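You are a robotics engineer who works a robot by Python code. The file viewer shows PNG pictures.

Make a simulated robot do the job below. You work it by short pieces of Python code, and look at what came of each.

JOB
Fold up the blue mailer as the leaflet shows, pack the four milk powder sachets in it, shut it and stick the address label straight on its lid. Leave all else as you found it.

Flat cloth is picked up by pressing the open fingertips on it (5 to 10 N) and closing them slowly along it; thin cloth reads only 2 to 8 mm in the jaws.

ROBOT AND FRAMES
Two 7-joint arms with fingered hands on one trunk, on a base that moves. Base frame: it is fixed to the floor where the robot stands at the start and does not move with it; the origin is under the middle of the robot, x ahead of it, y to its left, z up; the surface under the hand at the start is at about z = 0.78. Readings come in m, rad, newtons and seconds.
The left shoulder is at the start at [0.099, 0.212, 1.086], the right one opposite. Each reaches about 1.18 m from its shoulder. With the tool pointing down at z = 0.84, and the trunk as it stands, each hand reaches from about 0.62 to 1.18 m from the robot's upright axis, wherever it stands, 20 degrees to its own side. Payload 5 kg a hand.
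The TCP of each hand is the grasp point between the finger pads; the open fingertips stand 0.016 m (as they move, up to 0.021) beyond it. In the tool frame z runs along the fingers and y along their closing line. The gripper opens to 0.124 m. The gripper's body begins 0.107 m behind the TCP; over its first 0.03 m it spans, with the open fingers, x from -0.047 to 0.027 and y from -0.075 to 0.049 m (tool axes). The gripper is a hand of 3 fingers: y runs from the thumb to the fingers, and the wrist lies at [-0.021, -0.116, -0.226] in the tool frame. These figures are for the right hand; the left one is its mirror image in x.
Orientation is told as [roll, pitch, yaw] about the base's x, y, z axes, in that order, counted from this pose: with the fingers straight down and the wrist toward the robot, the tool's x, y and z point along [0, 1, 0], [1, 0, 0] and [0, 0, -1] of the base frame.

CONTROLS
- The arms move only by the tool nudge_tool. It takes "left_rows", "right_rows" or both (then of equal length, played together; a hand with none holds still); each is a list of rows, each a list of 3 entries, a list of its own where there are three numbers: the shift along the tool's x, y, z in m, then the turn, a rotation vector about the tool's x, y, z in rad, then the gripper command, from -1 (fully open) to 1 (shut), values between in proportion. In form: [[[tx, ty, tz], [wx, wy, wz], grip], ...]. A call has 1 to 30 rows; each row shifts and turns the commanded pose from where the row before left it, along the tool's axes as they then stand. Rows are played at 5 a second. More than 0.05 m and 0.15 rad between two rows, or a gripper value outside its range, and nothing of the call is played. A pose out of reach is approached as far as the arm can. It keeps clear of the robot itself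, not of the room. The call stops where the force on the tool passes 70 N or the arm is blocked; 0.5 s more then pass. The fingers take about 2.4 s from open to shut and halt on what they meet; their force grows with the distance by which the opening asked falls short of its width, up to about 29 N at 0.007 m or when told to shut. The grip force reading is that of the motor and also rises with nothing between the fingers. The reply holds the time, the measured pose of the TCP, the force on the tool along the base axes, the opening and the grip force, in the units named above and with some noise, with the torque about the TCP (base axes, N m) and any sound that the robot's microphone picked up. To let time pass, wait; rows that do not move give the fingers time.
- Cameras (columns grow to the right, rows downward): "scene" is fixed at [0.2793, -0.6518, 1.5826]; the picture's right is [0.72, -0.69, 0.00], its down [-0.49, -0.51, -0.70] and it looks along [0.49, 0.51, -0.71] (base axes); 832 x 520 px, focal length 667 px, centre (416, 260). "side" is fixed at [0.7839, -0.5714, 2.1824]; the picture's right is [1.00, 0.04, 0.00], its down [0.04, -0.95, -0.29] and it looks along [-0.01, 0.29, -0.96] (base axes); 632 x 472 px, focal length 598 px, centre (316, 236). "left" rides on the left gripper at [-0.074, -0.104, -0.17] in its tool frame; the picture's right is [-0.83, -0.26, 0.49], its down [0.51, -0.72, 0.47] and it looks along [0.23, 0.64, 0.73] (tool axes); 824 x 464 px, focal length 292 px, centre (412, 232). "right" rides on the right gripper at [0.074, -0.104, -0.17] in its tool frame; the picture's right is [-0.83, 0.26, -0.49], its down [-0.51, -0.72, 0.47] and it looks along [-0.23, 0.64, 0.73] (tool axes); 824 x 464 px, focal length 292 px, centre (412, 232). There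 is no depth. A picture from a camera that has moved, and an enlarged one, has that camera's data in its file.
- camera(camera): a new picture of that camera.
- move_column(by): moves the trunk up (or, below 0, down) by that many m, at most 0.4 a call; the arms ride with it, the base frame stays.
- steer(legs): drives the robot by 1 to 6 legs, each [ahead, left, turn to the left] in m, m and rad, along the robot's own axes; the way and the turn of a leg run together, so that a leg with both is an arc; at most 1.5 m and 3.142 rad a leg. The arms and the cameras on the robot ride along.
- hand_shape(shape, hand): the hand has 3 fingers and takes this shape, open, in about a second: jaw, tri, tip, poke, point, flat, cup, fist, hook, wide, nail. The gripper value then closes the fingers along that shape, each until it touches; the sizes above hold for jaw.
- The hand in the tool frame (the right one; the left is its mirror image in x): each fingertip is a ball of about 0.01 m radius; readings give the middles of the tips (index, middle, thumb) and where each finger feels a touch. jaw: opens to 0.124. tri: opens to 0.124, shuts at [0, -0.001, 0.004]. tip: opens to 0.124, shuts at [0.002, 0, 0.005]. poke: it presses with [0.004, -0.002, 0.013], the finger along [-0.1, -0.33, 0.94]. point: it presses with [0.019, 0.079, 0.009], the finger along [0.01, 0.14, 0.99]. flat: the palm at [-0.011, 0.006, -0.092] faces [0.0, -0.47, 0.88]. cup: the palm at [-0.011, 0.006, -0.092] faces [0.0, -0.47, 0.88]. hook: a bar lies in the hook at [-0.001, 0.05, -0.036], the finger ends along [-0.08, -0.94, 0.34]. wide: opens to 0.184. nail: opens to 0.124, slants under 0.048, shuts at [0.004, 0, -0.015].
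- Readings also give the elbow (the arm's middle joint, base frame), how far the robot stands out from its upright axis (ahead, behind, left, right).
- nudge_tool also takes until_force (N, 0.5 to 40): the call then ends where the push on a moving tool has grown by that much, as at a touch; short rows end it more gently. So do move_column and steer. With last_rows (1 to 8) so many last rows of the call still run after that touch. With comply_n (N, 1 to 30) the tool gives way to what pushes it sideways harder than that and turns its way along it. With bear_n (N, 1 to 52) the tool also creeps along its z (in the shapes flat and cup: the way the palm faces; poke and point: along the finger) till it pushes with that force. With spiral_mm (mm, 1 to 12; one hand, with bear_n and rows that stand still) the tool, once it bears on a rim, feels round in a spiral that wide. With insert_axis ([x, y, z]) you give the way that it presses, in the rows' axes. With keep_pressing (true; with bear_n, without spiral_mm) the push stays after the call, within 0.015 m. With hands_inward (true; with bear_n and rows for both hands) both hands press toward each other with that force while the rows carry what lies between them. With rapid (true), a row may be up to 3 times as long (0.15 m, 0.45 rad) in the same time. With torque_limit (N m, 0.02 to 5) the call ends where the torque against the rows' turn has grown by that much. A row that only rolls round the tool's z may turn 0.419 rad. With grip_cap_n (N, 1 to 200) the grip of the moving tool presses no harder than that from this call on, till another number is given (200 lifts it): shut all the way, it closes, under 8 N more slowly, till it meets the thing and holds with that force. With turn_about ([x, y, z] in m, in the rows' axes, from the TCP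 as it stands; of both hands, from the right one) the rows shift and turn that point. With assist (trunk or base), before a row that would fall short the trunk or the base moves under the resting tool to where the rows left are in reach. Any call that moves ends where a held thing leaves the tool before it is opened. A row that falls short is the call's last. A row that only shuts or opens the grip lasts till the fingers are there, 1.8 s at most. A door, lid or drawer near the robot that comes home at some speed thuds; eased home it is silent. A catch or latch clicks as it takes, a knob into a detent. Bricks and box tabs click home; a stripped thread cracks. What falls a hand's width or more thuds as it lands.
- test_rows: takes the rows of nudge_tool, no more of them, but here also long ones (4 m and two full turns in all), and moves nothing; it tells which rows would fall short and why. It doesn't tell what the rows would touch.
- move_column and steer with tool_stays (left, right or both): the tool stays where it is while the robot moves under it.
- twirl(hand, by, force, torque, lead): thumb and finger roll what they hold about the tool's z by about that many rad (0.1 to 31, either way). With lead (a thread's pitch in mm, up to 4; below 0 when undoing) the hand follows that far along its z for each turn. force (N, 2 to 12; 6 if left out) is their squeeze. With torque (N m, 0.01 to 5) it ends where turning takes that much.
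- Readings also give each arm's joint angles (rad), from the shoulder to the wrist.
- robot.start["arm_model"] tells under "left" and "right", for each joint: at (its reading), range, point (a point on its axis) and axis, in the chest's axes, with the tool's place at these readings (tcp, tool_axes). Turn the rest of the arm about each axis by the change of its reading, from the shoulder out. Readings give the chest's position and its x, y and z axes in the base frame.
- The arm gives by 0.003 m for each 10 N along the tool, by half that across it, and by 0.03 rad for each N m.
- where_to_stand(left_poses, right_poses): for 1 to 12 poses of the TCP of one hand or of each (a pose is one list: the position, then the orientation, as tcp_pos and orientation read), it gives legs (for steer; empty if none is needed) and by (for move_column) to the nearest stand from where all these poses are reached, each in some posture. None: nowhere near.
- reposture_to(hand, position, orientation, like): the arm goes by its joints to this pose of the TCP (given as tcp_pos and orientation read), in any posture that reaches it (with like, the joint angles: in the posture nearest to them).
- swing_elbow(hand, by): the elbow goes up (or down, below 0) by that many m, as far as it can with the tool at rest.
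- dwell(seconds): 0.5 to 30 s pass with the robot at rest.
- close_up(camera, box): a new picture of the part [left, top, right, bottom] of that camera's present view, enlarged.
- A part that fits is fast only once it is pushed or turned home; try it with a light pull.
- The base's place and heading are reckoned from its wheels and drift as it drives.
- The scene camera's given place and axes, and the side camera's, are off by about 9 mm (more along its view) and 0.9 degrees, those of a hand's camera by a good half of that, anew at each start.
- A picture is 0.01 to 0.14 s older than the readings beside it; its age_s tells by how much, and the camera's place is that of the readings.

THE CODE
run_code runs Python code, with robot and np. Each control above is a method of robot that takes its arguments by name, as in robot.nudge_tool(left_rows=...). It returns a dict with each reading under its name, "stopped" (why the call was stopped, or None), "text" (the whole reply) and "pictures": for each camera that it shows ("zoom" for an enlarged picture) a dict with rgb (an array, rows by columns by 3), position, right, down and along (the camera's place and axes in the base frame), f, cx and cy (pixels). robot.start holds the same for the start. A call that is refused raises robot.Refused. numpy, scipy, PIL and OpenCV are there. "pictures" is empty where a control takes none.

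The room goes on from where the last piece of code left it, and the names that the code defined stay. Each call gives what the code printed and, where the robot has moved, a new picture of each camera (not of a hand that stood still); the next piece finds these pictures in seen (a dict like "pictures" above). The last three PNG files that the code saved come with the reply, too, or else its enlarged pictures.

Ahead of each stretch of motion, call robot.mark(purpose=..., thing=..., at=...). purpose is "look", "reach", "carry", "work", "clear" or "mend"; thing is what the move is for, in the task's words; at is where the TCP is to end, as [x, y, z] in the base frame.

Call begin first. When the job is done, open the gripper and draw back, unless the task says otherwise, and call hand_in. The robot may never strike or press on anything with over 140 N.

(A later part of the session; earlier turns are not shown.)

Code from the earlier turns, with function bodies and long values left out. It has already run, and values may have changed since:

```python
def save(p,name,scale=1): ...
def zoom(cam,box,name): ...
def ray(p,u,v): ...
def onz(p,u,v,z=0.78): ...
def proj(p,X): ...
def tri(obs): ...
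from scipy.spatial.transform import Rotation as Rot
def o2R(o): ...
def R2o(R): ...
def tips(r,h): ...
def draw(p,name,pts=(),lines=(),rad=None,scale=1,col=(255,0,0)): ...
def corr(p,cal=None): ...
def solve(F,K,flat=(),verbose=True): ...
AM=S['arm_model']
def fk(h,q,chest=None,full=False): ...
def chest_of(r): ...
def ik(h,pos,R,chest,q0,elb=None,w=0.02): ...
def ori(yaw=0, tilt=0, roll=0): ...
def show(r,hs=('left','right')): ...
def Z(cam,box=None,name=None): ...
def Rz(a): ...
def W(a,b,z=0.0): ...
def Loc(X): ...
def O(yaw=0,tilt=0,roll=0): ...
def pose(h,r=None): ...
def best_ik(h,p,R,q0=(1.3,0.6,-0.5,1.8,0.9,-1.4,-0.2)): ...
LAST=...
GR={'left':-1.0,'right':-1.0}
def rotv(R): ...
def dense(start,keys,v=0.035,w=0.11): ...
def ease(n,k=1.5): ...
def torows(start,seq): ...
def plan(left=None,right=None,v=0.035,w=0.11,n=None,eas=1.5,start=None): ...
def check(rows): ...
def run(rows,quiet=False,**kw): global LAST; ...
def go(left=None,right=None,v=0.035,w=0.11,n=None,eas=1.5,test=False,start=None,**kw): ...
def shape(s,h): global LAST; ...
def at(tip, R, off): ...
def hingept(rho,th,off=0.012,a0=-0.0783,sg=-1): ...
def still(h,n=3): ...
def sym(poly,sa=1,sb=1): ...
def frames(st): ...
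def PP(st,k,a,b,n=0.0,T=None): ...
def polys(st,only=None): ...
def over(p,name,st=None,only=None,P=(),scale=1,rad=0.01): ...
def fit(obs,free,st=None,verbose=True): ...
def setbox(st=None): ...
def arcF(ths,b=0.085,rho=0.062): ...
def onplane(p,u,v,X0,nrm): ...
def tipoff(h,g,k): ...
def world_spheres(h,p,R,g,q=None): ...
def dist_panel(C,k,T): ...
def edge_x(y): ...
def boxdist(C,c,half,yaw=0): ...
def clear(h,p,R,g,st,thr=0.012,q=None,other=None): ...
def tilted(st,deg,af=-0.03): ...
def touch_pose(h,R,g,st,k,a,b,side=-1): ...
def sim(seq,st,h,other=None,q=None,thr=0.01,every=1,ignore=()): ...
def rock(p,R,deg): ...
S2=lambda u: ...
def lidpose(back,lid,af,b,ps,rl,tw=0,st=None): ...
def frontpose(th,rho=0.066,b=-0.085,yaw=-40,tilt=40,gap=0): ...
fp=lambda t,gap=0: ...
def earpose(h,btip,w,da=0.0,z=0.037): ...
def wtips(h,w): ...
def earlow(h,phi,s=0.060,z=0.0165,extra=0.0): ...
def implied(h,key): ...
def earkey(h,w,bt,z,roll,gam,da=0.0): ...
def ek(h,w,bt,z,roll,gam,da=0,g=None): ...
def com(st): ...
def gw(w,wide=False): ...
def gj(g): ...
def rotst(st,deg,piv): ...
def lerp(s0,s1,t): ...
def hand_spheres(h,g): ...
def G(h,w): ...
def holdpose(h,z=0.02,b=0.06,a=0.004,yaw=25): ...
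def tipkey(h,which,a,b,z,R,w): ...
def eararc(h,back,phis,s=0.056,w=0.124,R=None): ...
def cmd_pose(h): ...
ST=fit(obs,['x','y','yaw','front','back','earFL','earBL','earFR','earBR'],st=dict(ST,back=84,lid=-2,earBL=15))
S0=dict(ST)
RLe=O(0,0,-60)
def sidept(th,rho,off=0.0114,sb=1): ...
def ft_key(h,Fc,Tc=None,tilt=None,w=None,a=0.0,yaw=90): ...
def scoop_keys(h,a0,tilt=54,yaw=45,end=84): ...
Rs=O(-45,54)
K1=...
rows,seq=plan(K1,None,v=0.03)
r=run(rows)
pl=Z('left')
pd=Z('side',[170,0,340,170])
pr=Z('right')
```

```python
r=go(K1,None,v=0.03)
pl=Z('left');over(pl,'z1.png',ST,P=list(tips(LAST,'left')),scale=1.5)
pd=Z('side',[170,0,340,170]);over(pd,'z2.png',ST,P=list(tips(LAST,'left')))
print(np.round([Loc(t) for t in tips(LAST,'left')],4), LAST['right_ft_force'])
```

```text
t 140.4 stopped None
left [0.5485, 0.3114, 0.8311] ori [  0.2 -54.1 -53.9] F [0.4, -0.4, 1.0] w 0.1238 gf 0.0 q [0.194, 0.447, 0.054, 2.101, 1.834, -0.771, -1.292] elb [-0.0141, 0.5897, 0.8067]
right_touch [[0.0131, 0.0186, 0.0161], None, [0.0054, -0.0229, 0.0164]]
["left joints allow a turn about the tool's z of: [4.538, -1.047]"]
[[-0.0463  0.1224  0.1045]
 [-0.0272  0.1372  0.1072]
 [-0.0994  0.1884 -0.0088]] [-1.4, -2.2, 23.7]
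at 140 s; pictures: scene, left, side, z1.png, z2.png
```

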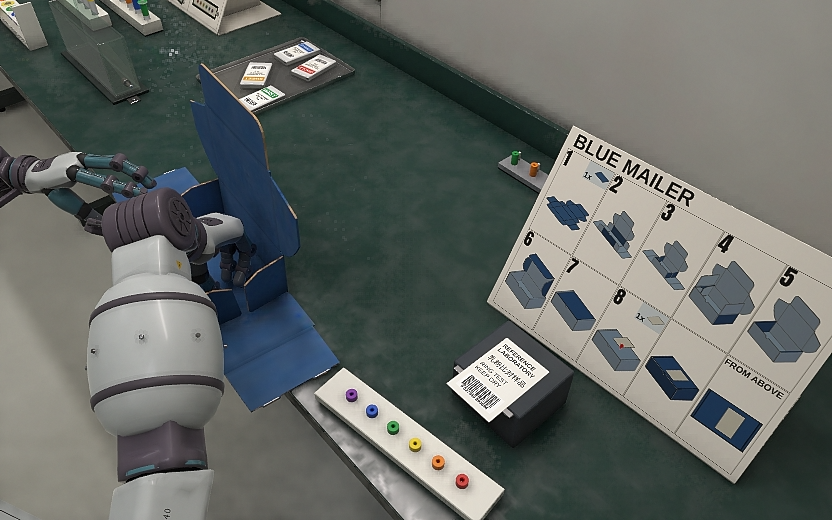

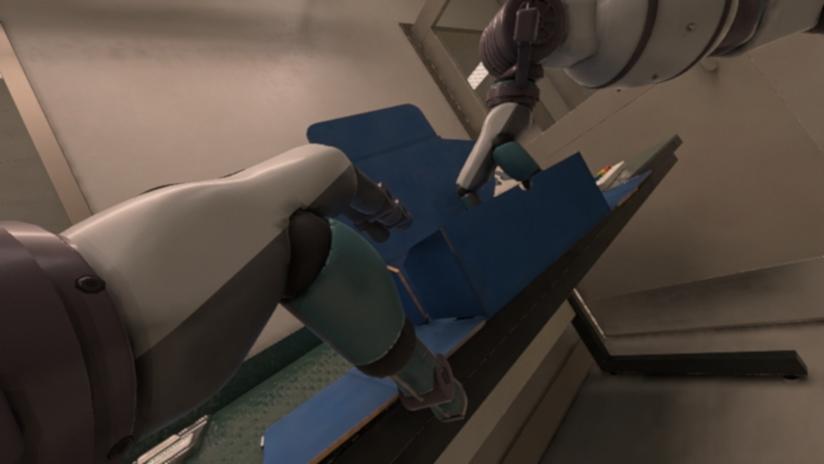

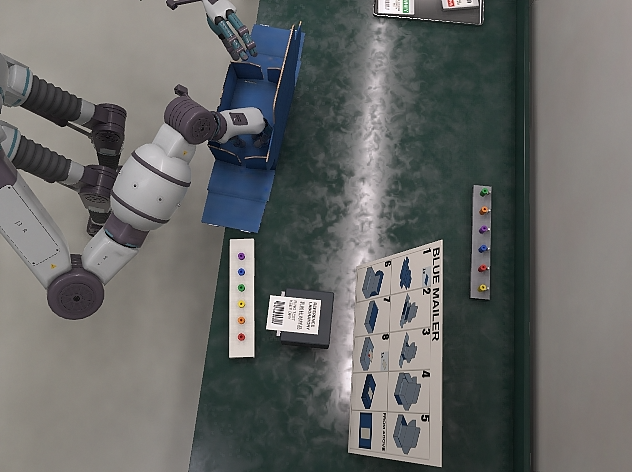

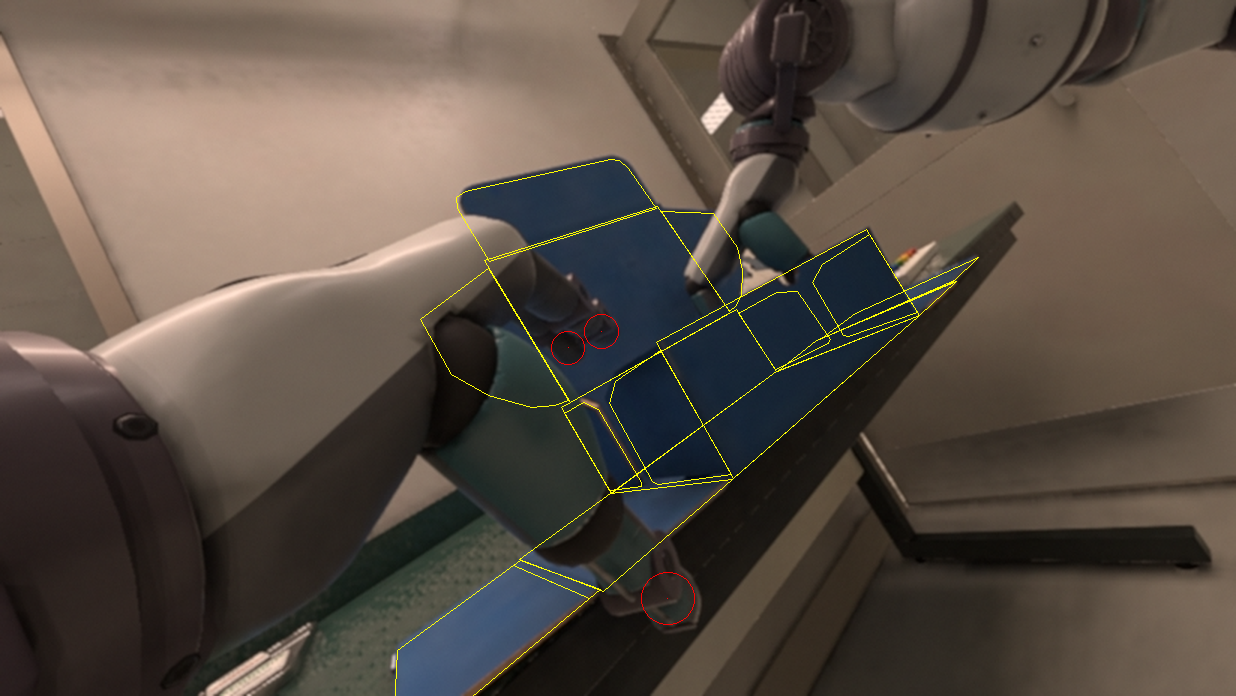

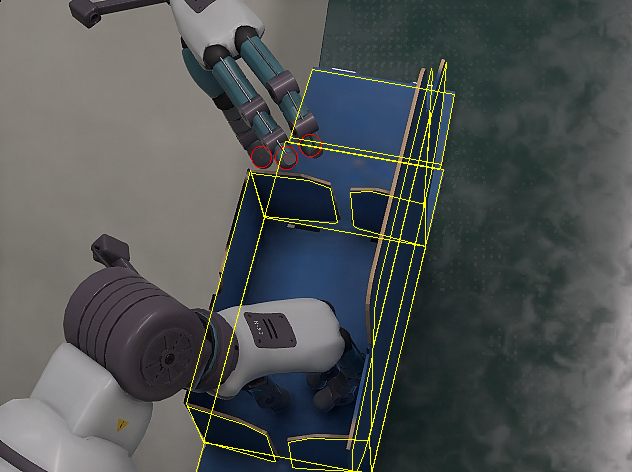

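```python
KS=scoop_keys('left',-0.071,end=82)
rowsS,seqS=plan(KS,None,v=0.018)
print(len(rowsS['left']))
q=sim(seqS,S0,'left',thr=0.01,ignore=('sideL','rollL','innerL'))
S55=dict(S0);S55['sideL']=50
def mid(R1,R2,t=0.5): return R1@Rot.from_rotvec(t*rotv(R1.T@R2)).as_matrix()
kA=ft_key('left',(0.243,0.118),tilt=35,w=0.06)
KT=[tipkey('left',2,-0.062,0.175,0.045,Rs,0.124),tipkey('left',2,-0.062,0.25,0.065,mid(Rs,kA[1],0.3),0.115),
    tipkey('left',2,-0.025,0.325,0.085,mid(Rs,kA[1],0.8),0.08),kA]
rowsT,seqT=plan(KT,None,v=0.03,start={'left':KS[-1]})
print(len(rowsT['left']))
q=sim(seqT,S55,'left',q=q,thr=0.02)
KR=[ft_key('left',(0.19,0.132),tilt=37,w=0.06),ft_key('left',(0.118,0.14),tilt=40,w=0.062),ft_key('left',(0.076,0.129),(0.14,0.075)),ft_key('left',(0.057,0.098),(0.134,0.065)),
    ft_key('left',(0.065,0.051),(0.133,0.055)),ft_key('left',(0.082,0.032),(0.133,0.038)),ft_key('left',(0.10,0.027),(0.133,0.03))]
rowsR,seqR=plan(KR,None,v=0.018,start={'left':kA})
print(len(rowsR['left']))
S90=dict(S0);S90['sideL']=90
q=sim(seqR,S90,'left',q=q,thr=0.015,ignore=('sideL','rollL','innerL'))
```

```text
9
left 1 [0.572 0.303 0.829]  {'thbT-table': 10}
left 2 [0.577 0.302 0.834]  {'thbT-table': 5}
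left 3 [0.579 0.302 0.854]  {'thbT-table': 9}
left 8 [0.583 0.256 0.904]  {'thbT-earFL': 7}
left end q [ 0.35  0.49 -0.08  2.19  1.57 -0.66 -0.94] elbow [0.05 0.6  0.81]
11
left 0 [0.583 0.266 0.896]  {'thbT-sideL': 1, 'thb-sideL': 4, 'thb-rollL': 4, 'thbT-rollL': 6, 'thb-innerL': 6, 'thbT-innerL': 8, 'thbT-earFL': 17}
left 1 [0.584 0.287 0.886]  {'thb-rollL': -9, 'thb-innerL': -9, 'thb-sideL': -7, 'thbT-rollL': -7, 'thbT-innerL': -6, 'thbT-sideL': -5}
left 2 [0.585 0.315 0.888]  {'thb-innerL': 6, 'thbT-innerL': 15, 'thbT-rollL': 19}
left 6 [0.602 0.413 0.899]  {'idxT-innerL': 12, 'midT-innerL': 13}
left 7 [0.612 0.427 0.899]  {'idxT-innerL': 11, 'midT-innerL': 14}
left 8 [0.621 0.429 0.897]  {'idxT-innerL': 11, 'midT-innerL': 13}
left 9 [0.628 0.423 0.886]  {'idxT-innerL': 6, 'midT-innerL': 7, 'mid-innerL': 13, 'idx-innerL': 16}
left 10 [0.632 0.418 0.879]  {'midT-innerL': 2, 'mid-innerL': 3, 'idxT-innerL': 7, 'idx-innerL': 9}
left end q [ 0.91  0.71 -0.23  1.56  2.03 -1.63 -1.32] elbow [0.26 0.69 0.91]
20
left 9 [0.608 0.256 0.888]  {'thbT-earFL': 14}
left 10 [0.607 0.247 0.882]  {'thbT-earFL': 6, 'thbT-earBL': 10}
left 11 [0.606 0.241 0.874]  {'thbT-earFL': 2, 'thbT-earBL': 6}
left 12 [0.606 0.238 0.866]  {'thbT-earFL': 1, 'thbT-earBL': 5}
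left 13 [0.606 0.239 0.86 ]  {'thbT-earFL': 2, 'thbT-earBL': 6}
left 14 [0.606 0.239 0.854]  {'thbT-earFL': 2, 'thbT-earBL': 7}
left 15 [0.606 0.239 0.848]  {'thbT-earFL': 2, 'thbT-earBL': 6, 'thb-earFL': 13}
left 16 [0.606 0.24  0.84 ]  {'thbT-earFL': 0, 'thbT-earBL': 5, 'thb-earFL': 8, 'thb-earBL': 13}
left 17 [0.606 0.244 0.825]  {'thb-earFL': -2, 'thbT-earFL': -1, 'thbT-earBL': 4, 'thb-earBL': 6}
left 18 [0.608 0.252 0.815]  {'thb-earFL': -2, 'thbT-earFL': -1, 'thbT-earBL': 4, 'thb-earBL': 6}
left 19 [0.608 0.257 0.813]  {'thbT-earFL': -1, 'thb-earFL': 0, 'thbT-earBL': 4, 'thb-earBL': 7, 'idxT-earFL': 13, 'midT-earBL': 13, 'midT-base': 14, 'idxT-base': 14}
left end q [ 1.11  0.6  -0.7   1.88  1.32 -1.56 -0.84] elbow [0.33 0.63 0.92]
at 140 s; pictures: none, as the robot has not moved
```

```python
robot.mark(purpose='work',thing='left side wall of the mailer (raise it)',at=list(map(float,KS[-1][0])))
r=go(KS,None,v=0.014)
s=dict(ST);s['sideL']=82
pl=Z('left');over(pl,'z1.png',s,P=list(tips(LAST,'left')),scale=1.5)
pr=Z('right');over(pr,'z2.png',s,P=list(tips(LAST,'left')),scale=1.5)
print(np.round([Loc(t) for t in tips(LAST,'left')],4), LAST['right_ft_force'])
```

```text
t 143.2 stopped None
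left [0.5842, 0.2573, 0.9007] ori [  0.2 -53.7 -53.3] F [1.3, 1.8, -1.2] w 0.1184 gf 0.2 q [0.351, 0.494, -0.08, 2.194, 1.567, -0.658, -0.941] elb [0.0537, 0.6068, 0.809]
left_touch [None, None, [-0.0066, -0.066, 0.0085]]
right_touch [[0.0148, 0.0161, 0.016], [-0.0095, 0.0134, 0.0148], [0.0052, -0.0209, 0.0157]]
["left joints allow a turn about the tool's z of: [4.712, -0.873]"]
[[-0.0024  0.074   0.1738]
 [ 0.0166  0.089   0.1764]
 [-0.0546  0.1393  0.0629]] [0.8, 0.3, 21.7]
at 143 s; pictures: scene, left, side, z1.png, z2.png
```

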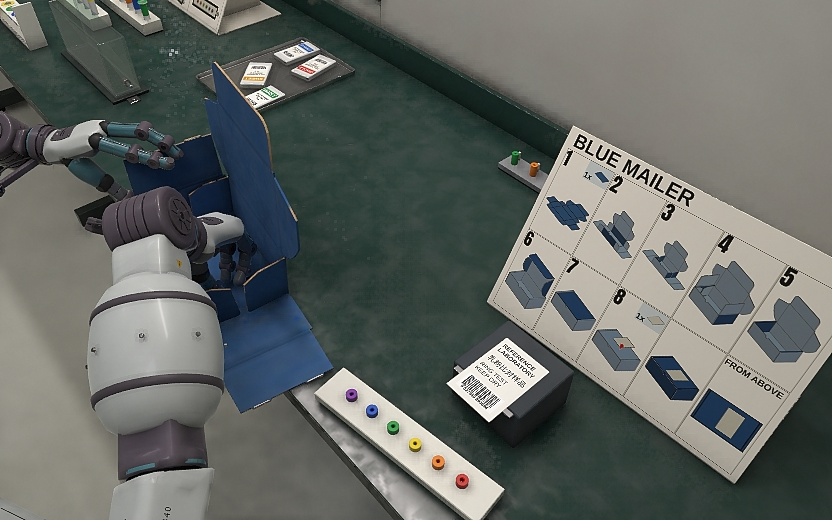

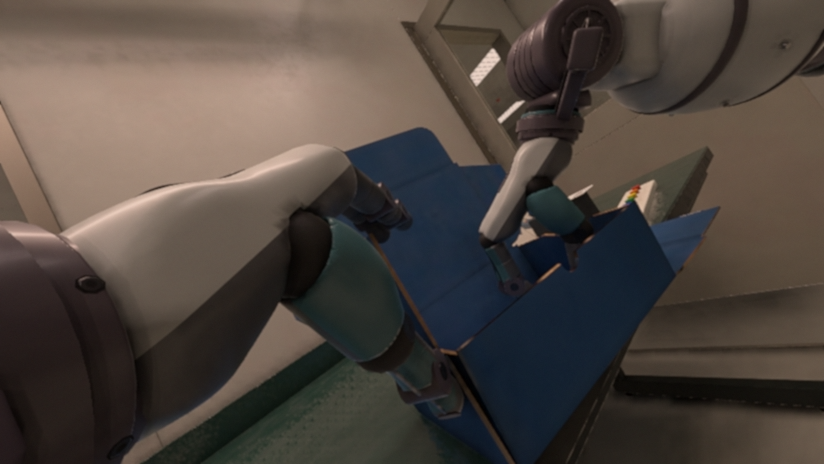

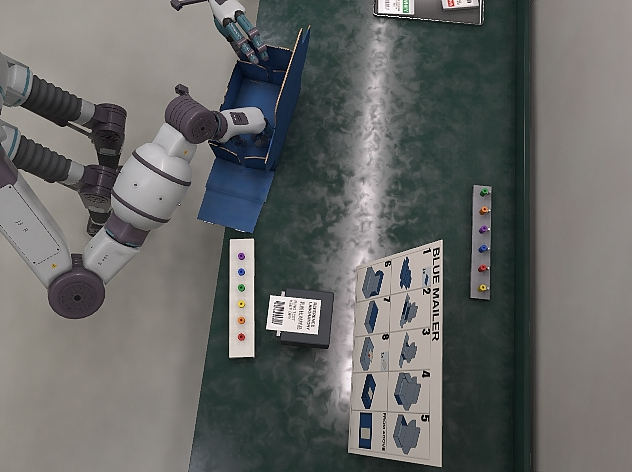

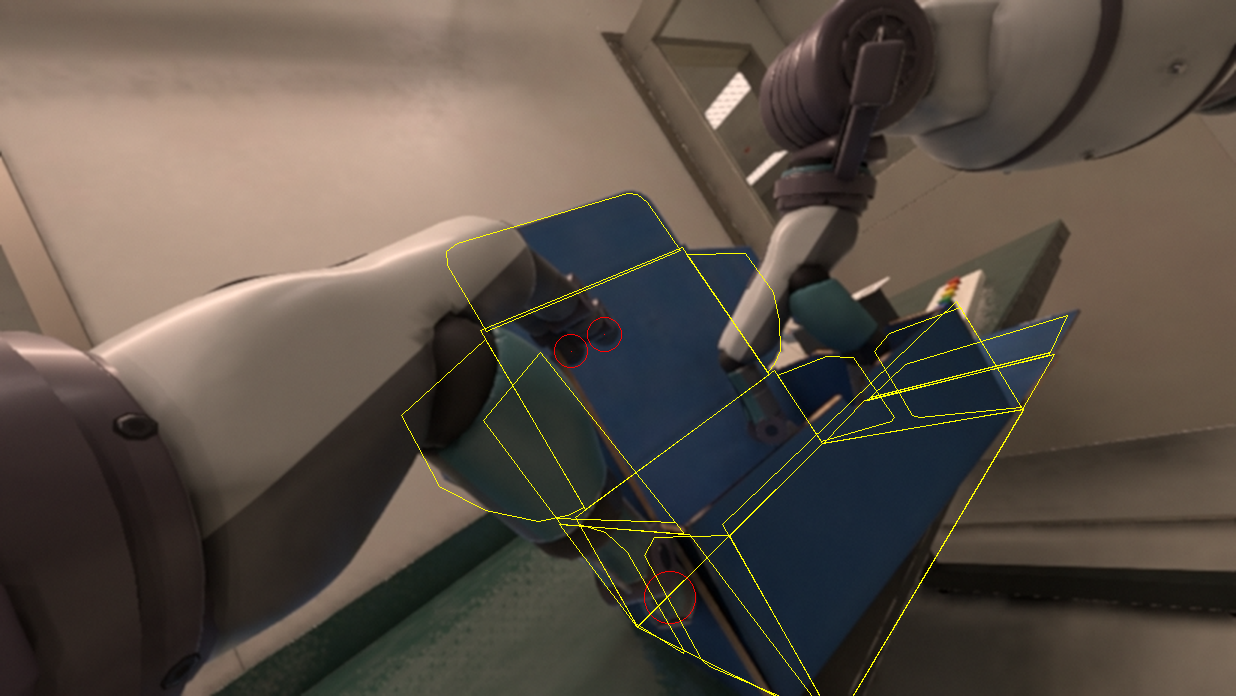

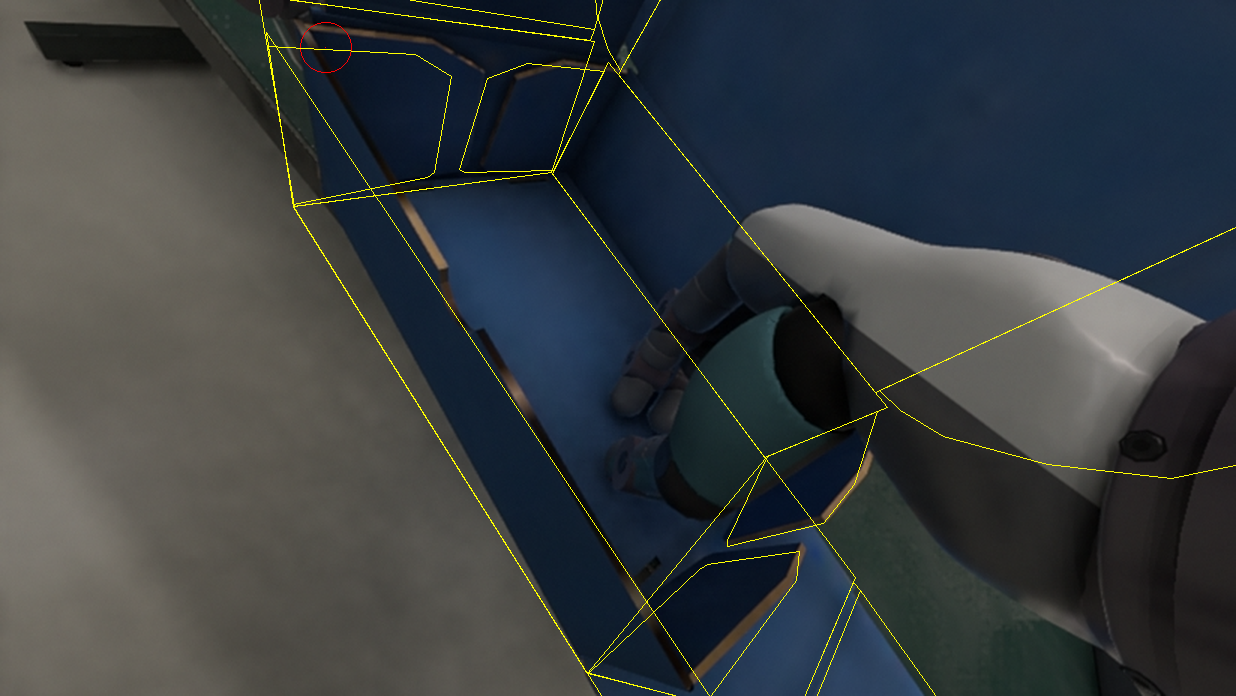

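```python
pd=Z('side',[180,10,330,160],'z1.png')
pd2=Z('side',[180,110,330,260],'z2.png')
ps=Z('scene',[110,50,360,300],'z3.png')
print(pd['rgb'].shape,ps['rgb'].shape)
```

```text
(472, 632, 3) (520, 832, 3)
at 143 s; pictures: z1.png, z2.png, z3.png
```

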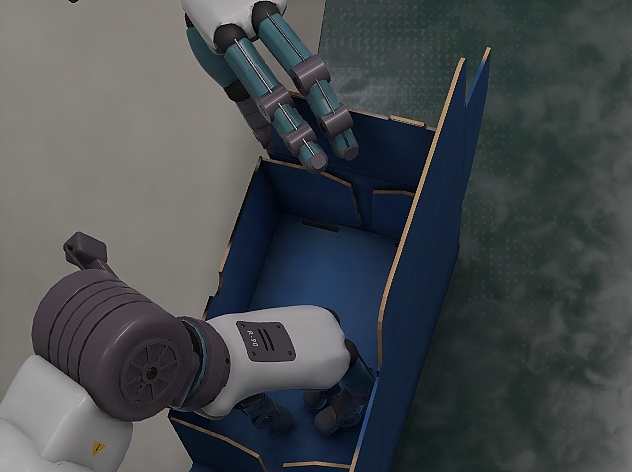

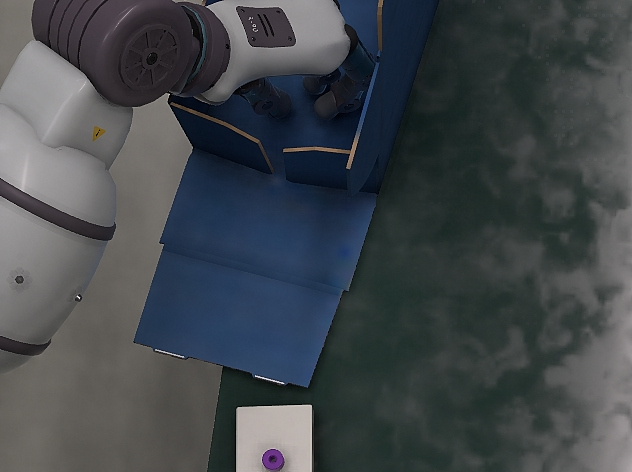

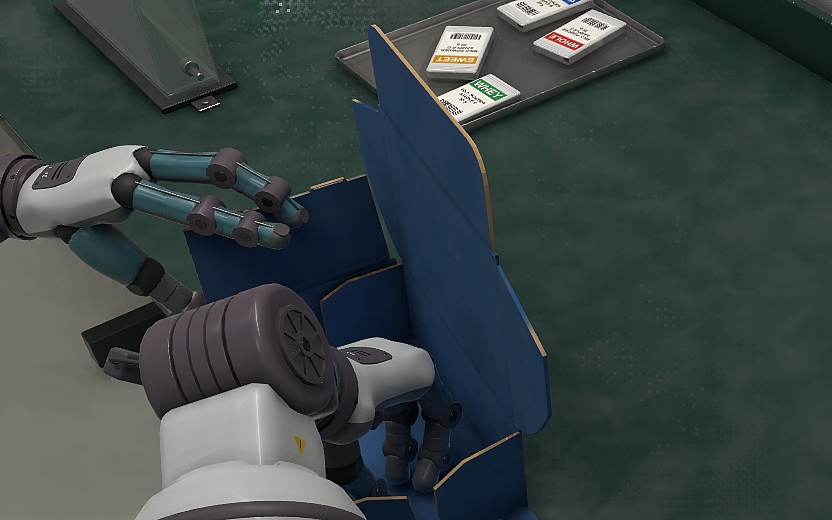

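```python
ST['sideL']=85
obs=[(pd2,134,342,'innerR',(-0.071,-0.2875,0)),(pd2,308,387,'innerR',(0.071,-0.2875,0)),(pd2,160,243,'sideR',(-0.078,-0.203,0)),(pd2,349,291,'sideR',(0.078,-0.203,0)),
(pd,261,157,'front',(-0.158,0.118,0)),(pd,169,410,'front',(-0.158,-0.118,0)),(ps,185,232,'innerL',(-0.071,0.2875,0)),(ps,365,175,'innerL',(0.071,0.2875,0))]
ST=fit(obs,['x','y','yaw','sideL','front']);setbox()
over(pd,'z1.png',ST);over(pr,'z2.png',ST,scale=1.3);over(pl,'z3.png',ST,scale=1.3)
print(np.round([Loc(t) for t in tips(LAST,'left')],4),np.round([Loc(t) for t in tips(LAST,'right')],4))
```

```text
{'x': 0.6038, 'y': 0.1441, 'yaw': -12.2, 'sideL': 89.7, 'front': 85.9}
res mm [0.5 0.6 1.  0.6 0.4 5.1 0.9 1.5]
[[-0.0157  0.071   0.1738]
 [ 0.0023  0.0873  0.1764]
 [-0.0721  0.1328  0.0629]] [[-0.0001 -0.0431  0.0146]
 [ 0.0153 -0.0606  0.0127]
 [-0.0212 -0.0685  0.0158]]
at 143 s; pictures: z1.png, z2.png, z3.png
```

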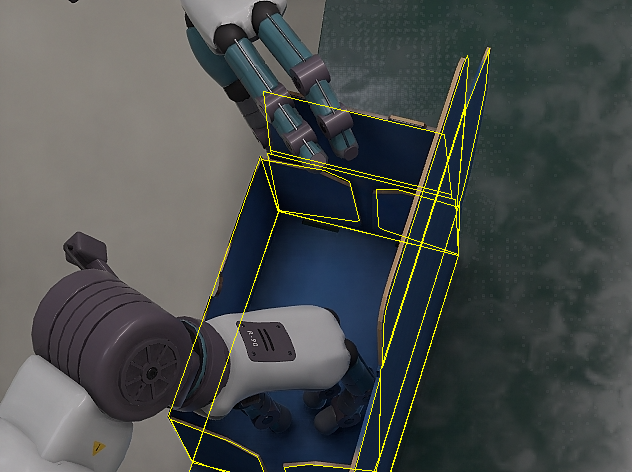

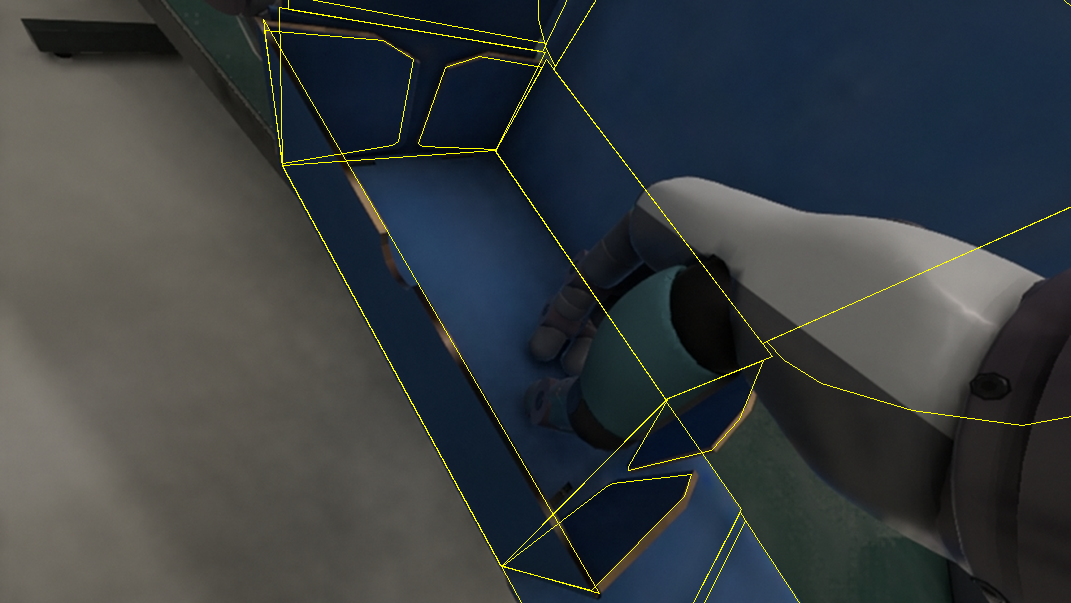

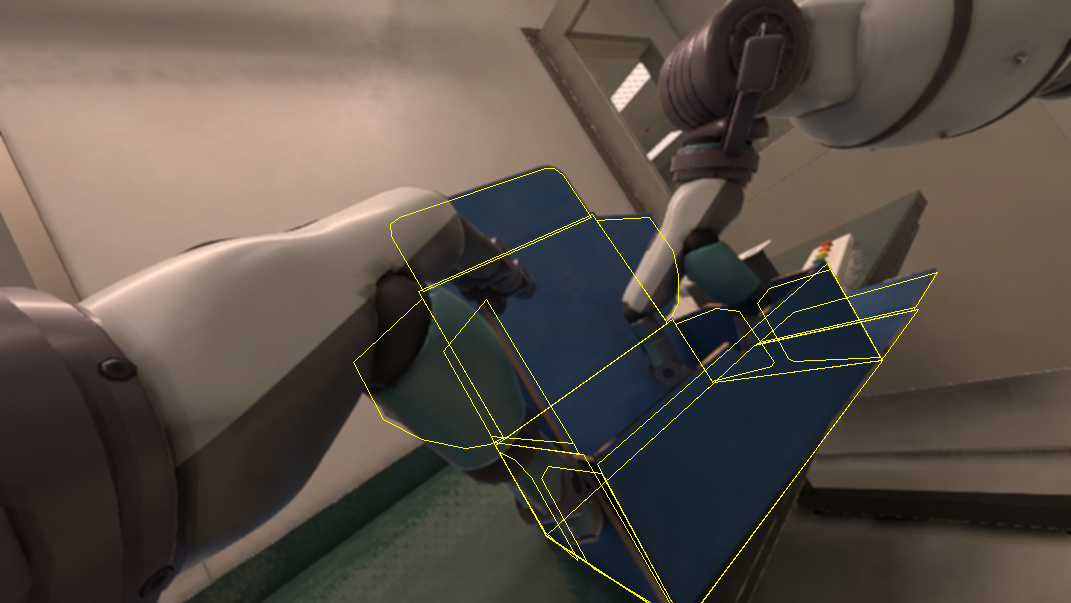

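```python
ST['sideL']=88;ST['front']=87.5
S55=dict(ST);S55['sideL']=54
Rc=pose('left')[1]
kA=ft_key('left',(0.247,0.117),tilt=35,w=0.06,yaw=86)
KT=[tipkey('left',2,-0.074,0.172,0.048,Rc,0.124),tipkey('left',2,-0.072,0.25,0.07,mid(Rc,kA[1],0.3),0.118),
    tipkey('left',2,-0.03,0.33,0.088,mid(Rc,kA[1],0.8),0.08),kA]
rowsT,seqT=plan(KT,None,v=0.028)
print(len(rowsT['left']))
q=sim(seqT,S55,'left',thr=0.02)
check(rowsT)
print(AM['left']['range'])
```

```text
11
left 0 [0.587 0.267 0.895]  {'thbT-sideL': 0, 'thb-sideL': 5, 'thb-rollL': 7, 'thbT-rollL': 9, 'thb-innerL': 9, 'thbT-innerL': 11, 'thbT-earFL': 14, 'thbT-front': 15}
left 1 [0.591 0.288 0.889]  {'thbT-sideL': -4, 'thb-sideL': -3, 'thbT-rollL': 0, 'thb-rollL': 0, 'thb-innerL': 0, 'thbT-innerL': 2}
left 2 [0.596 0.315 0.891]  {'thb-innerL': 17, 'thbT-innerL': 19, 'thbT-rollL': 20}
left 5 [0.614 0.392 0.903]  {'midT-innerL': 19}
left 6 [0.625 0.415 0.903]  {'idxT-innerL': 11, 'midT-innerL': 15}
left 7 [0.637 0.431 0.902]  {'idxT-innerL': 18}
left 10 [0.657 0.42  0.878]  {'mid-innerL': 13, 'midT-innerL': 15}
left end q [ 0.97  0.68 -0.25  1.48  2.01 -1.65 -1.33] elbow [0.28 0.68 0.91]
11 rows: every row is in reach
left fingertips at the last pose, as now bent (base frame): [[0.639, 0.361, 0.915], [0.663, 0.354, 0.916], [0.665, 0.472, 0.836]]
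[[-1.15192, 2.96706], [-0.40143, 2.56563], [-2.56563, 2.56563], [0.03491, 2.51327], [-2.86234, 2.86234], [-2.00713, 2.00713], [-3.00197, 3.00197]]
at 143 s; pictures: scene, side
```

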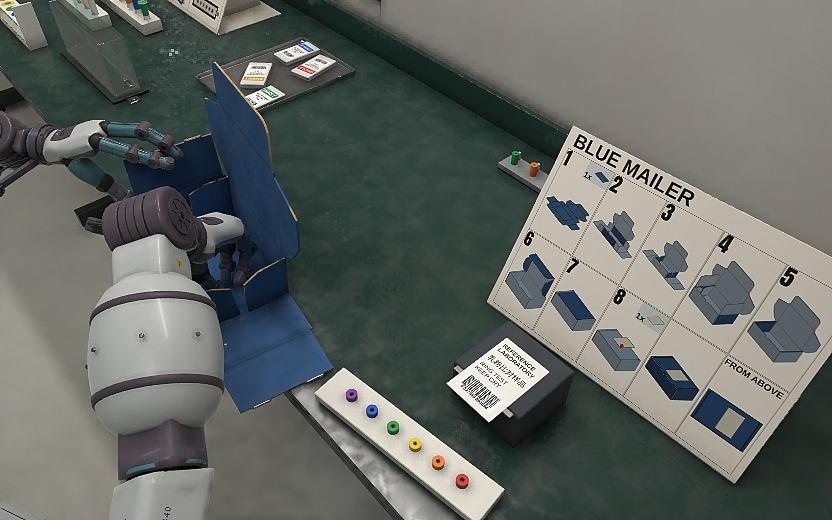

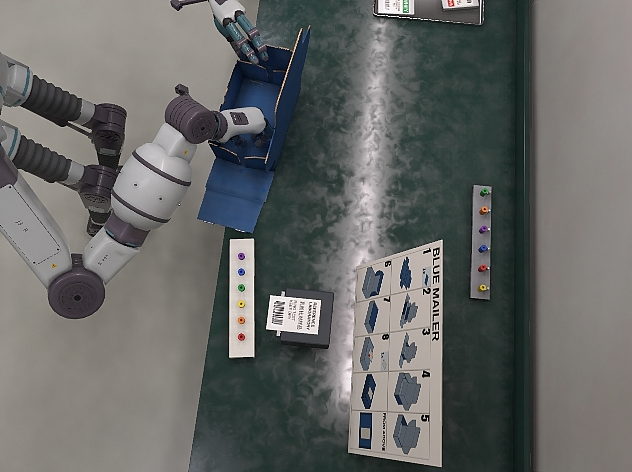

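```python
KT=[tipkey('left',2,-0.074,0.172,0.05,Rc,0.124),tipkey('left',2,-0.072,0.25,0.078,mid(Rc,kA[1],0.3),0.112),
    tipkey('left',2,-0.03,0.335,0.093,mid(Rc,kA[1],0.8),0.075),kA]
robot.mark(purpose='reach',thing='left inner flap of the mailer',at=list(map(float,kA[0])))
r=go(KT,None,v=0.024,w=0.09)
pl=Z('left');over(pl,'z1.png',S55,P=list(tips(LAST,'left')),scale=1.4)
pd=Z('side',[180,0,340,160]);over(pd,'z2.png',S55,P=list(tips(LAST,'left')))
ps=Z('scene',[90,50,340,300]);over(ps,'z3.png',S55,P=list(tips(LAST,'left')))
print(np.round([Loc(t) for t in tips(LAST,'left')],4), LAST['right_ft_force'])
```

```text
t 146.3 stopped None
left [0.6548, 0.4183, 0.8772] ori [ -0.1 -35.5 -98.2] F [-0.9, 0.8, -0.4] w 0.0585 gf 0.0 q [0.96, 0.693, -0.26, 1.491, 2.028, -1.632, -1.337] elb [0.2758, 0.6807, 0.9138]
right_touch [[0.0141, 0.0177, 0.0158], None, [0.005, -0.0235, 0.0159]]
["left joints allow a turn about the tool's z of: [1.745, -4.014]"]
[[-0.0138  0.247   0.1139]
 [ 0.0099  0.2454  0.1162]
 [-0.0108  0.3086  0.0717]] [7.2, 0.9, 22.9]
at 146 s; pictures: scene, left, side, z1.png, z2.png, z3.png
```

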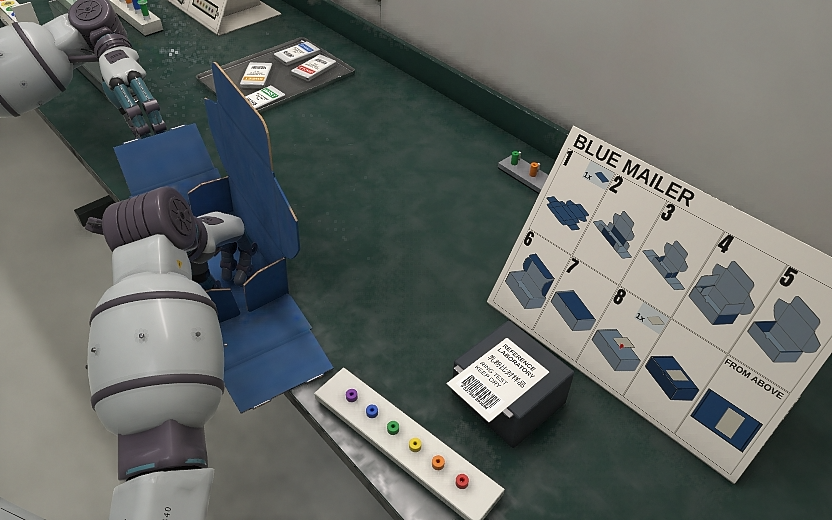

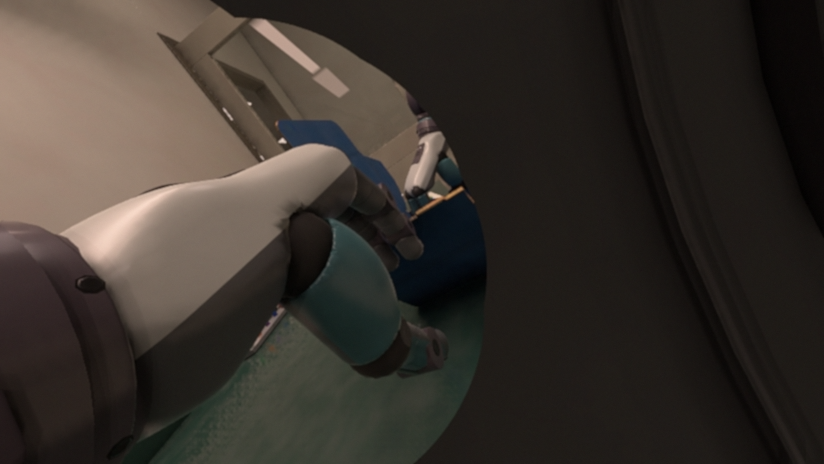

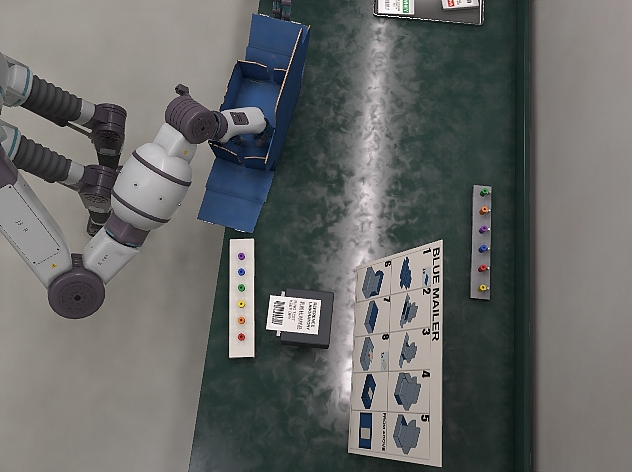

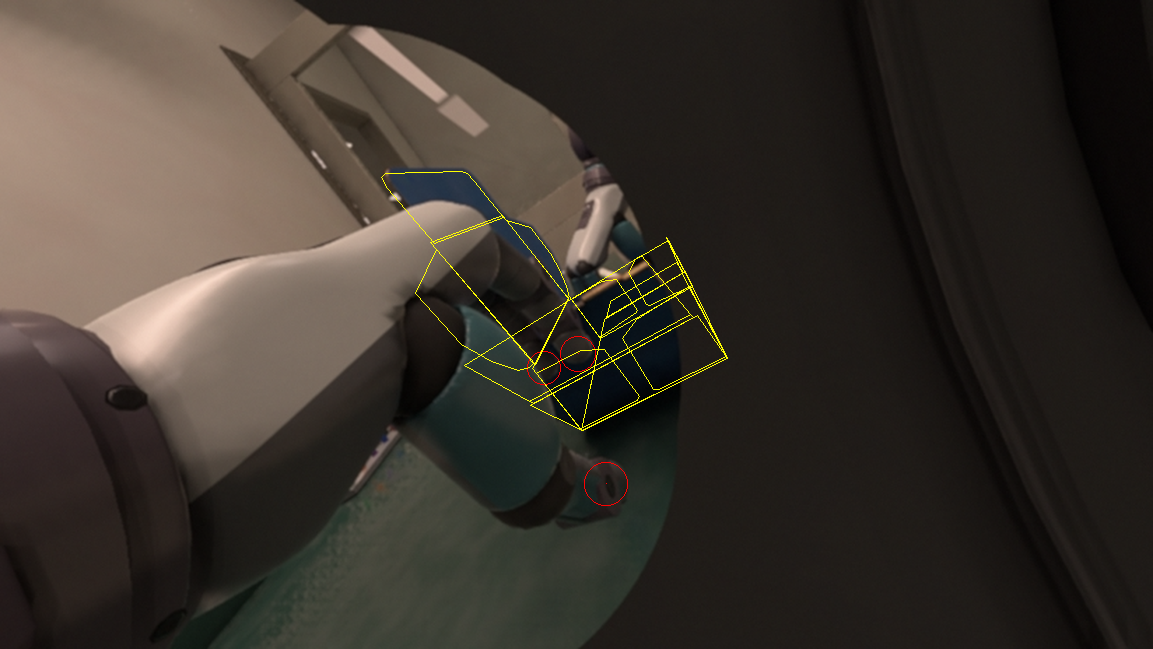

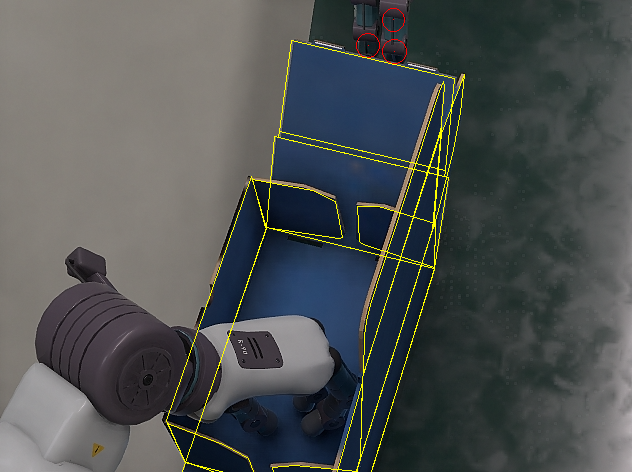

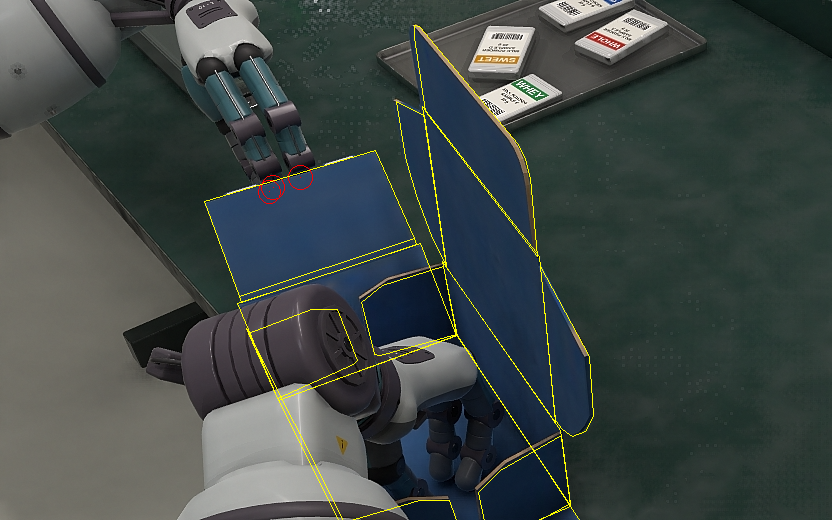

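```python
ST['sideL']=54
def rollkeys(h,a=0.0,yaw=87):
    f=lambda *x,**k: ft_key(h,*x,a=a,yaw=yaw,**k)
    return [f((0.19,0.131),tilt=37,w=0.06),f((0.118,0.14),tilt=40,w=0.061),f((0.076,0.129),(0.14,0.077)),f((0.057,0.098),(0.1335,0.066)),
    f((0.065,0.053),(0.1325,0.05)),f((0.082,0.033),(0.1325,0.033)),f((0.098,0.027),(0.132,0.027))]
KR=rollkeys('left')
for k in KR: print(np.round(k[0],3),np.round(np.degrees(R2o(k[1])),1),round((1-k[2])/2*0.184,3))
rowsR,seqR=plan(KR,None,v=0.016)
S90=dict(ST);S90['sideL']=90
q=sim(seqR,S90,'left',thr=0.015,ignore=('sideL','rollL','innerL','earFL','earBL'))
for ph in(60,90,120):
    s=dict(S90);s['rollL']=ph/2;s['innerL']=ph/2
    print(ph,clear('right',*pose('right'),GR['right'],s,0.03))
check(rowsR)
```

```text
[0.646 0.363 0.891] [  0.  -37.  -99.2] 0.06
[0.631 0.292 0.898] [  0.  -40.  -99.2] 0.061
[0.622 0.252 0.887] [  0.  -39.1 -99.2] 0.062
[0.619 0.238 0.866] [  0.  -22.7 -99.2] 0.063
[0.619 0.24  0.836] [  0.   -2.5 -99.2] 0.048
[0.622 0.248 0.817] [  0.    0.  -99.2] 0.031
[0.624 0.256 0.811] [  0.    0.  -99.2] 0.014
left 20 [0.624 0.256 0.811]  {'midT-base': 14, 'idxT-base': 14}
left end q [ 1.1   0.6  -0.67  1.82  1.4  -1.52 -0.91] elbow [0.33 0.63 0.92]
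60 {'midT-base': 1, 'idxT-base': 1, 'thbT-base': 2, 'midT-table': 3, 'idxT-table': 4, 'thbT-table': 5, 'mid-base': 15, 'mid-table': 17, 'idx-base': 18, 'mid-back': 19, 'idx-table': 20, 'thb-front': 23, 'mid-lid': 24, 'thb-base': 27, 'palm-lid': 27, 'thb-earFR': 28, 'thb-table': 29}
90 {'midT-base': 1, 'idxT-base': 1, 'thbT-base': 2, 'midT-table': 3, 'idxT-table': 4, 'thbT-table': 5, 'mid-base': 15, 'mid-table': 17, 'idx-base': 18, 'mid-back': 19, 'idx-table': 20, 'thb-front': 23, 'mid-lid': 24, 'thb-base': 27, 'palm-lid': 27, 'thb-earFR': 28, 'thb-table': 29}
120 {'midT-base': 1, 'idxT-base': 1, 'thbT-base': 2, 'midT-table': 3, 'idxT-table': 4, 'thbT-table': 5, 'mid-base': 15, 'mid-table': 17, 'idx-base': 18, 'mid-back': 19, 'idx-table': 20, 'thb-front': 23, 'mid-lid': 24, 'thb-base': 27, 'palm-lid': 27, 'thb-earFR': 28, 'thb-table': 29}
21 rows: every row is in reach
left fingertips at the last pose, as now bent (base frame): [[0.611, 0.221, 0.808], [0.635, 0.214, 0.807], [0.631, 0.294, 0.809]]
at 146 s; pictures: scene, side
```

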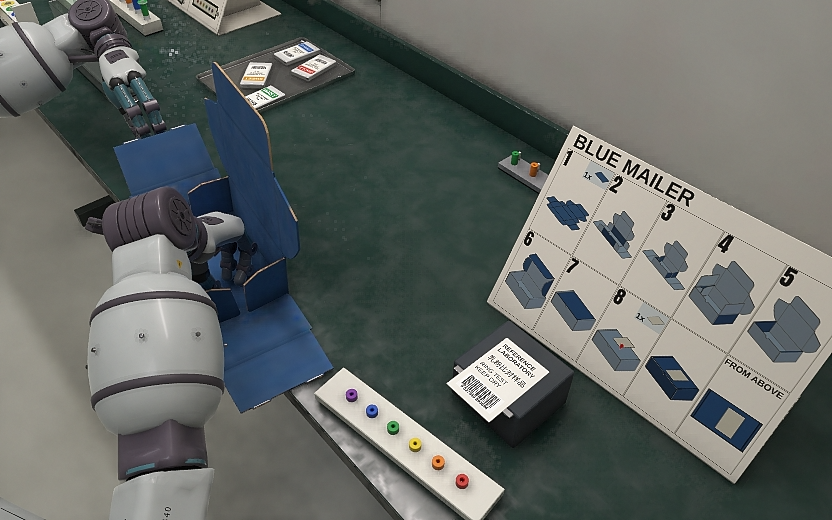

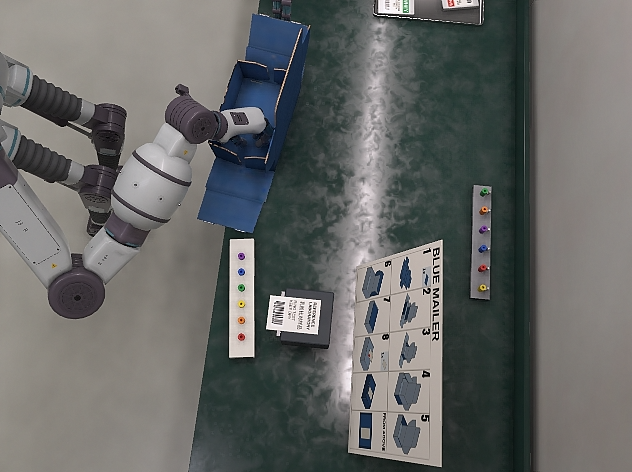

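```python
def rollkeys(h,a=0.0,yaw=87):
    f=lambda *x,**k: ft_key(h,*x,a=a,yaw=yaw,**k)
    return [f((0.19,0.131),tilt=37,w=0.06),f((0.118,0.14),tilt=40,w=0.06),f((0.078,0.129),tilt=38,w=0.06),f((0.059,0.098),tilt=23,w=0.06),
    f((0.065,0.053),(0.1325,0.05)),f((0.082,0.033),(0.1325,0.033)),f((0.098,0.027),(0.132,0.027))]
KR=rollkeys('left')
robot.mark(purpose='work',thing='left inner flap of the mailer (roll it over)',at=list(map(float,KR[-1][0])))
r=go(KR[:4],None,v=0.014)
s=dict(ST);s.update(sideL=90,rollL=45,innerL=45)
pl=Z('left');over(pl,'z1.png',s,P=list(tips(LAST,'left')),scale=1.4)
pd=Z('side',[180,0,340,160]);over(pd,'z2.png',s,P=list(tips(LAST,'left')))
pr=Z('right');over(pr,'z3.png',s,P=list(tips(LAST,'left')),scale=1.4)
print(np.round([Loc(t) for t in tips(LAST,'left')],4), LAST['right_ft_force'])
```

```text
t 150.3 stopped None
left [0.6204, 0.2391, 0.8684] ori [  0.3 -22.7 -99.5] F [-0.4, 1.3, 1.9] w 0.0602 gf 0.0 q [1.011, 0.586, -0.492, 1.784, 1.714, -1.431, -1.045] elb [0.3046, 0.6345, 0.8939]
left_touch [None, [0.0111, 0.0381, 0.0164], None]
right_touch [[0.0128, 0.0172, 0.0158], None, [0.0049, -0.0241, 0.0159]]
["left joints allow a turn about the tool's z of: [2.269, -2.443]"]
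[[-0.0097  0.057   0.0996]
 [ 0.0139  0.0584  0.0998]
 [-0.0062  0.133   0.07  ]] [4.2, 1.0, 23.3]
at 150 s; pictures: scene, left, side, z1.png, z2.png, z3.png
```

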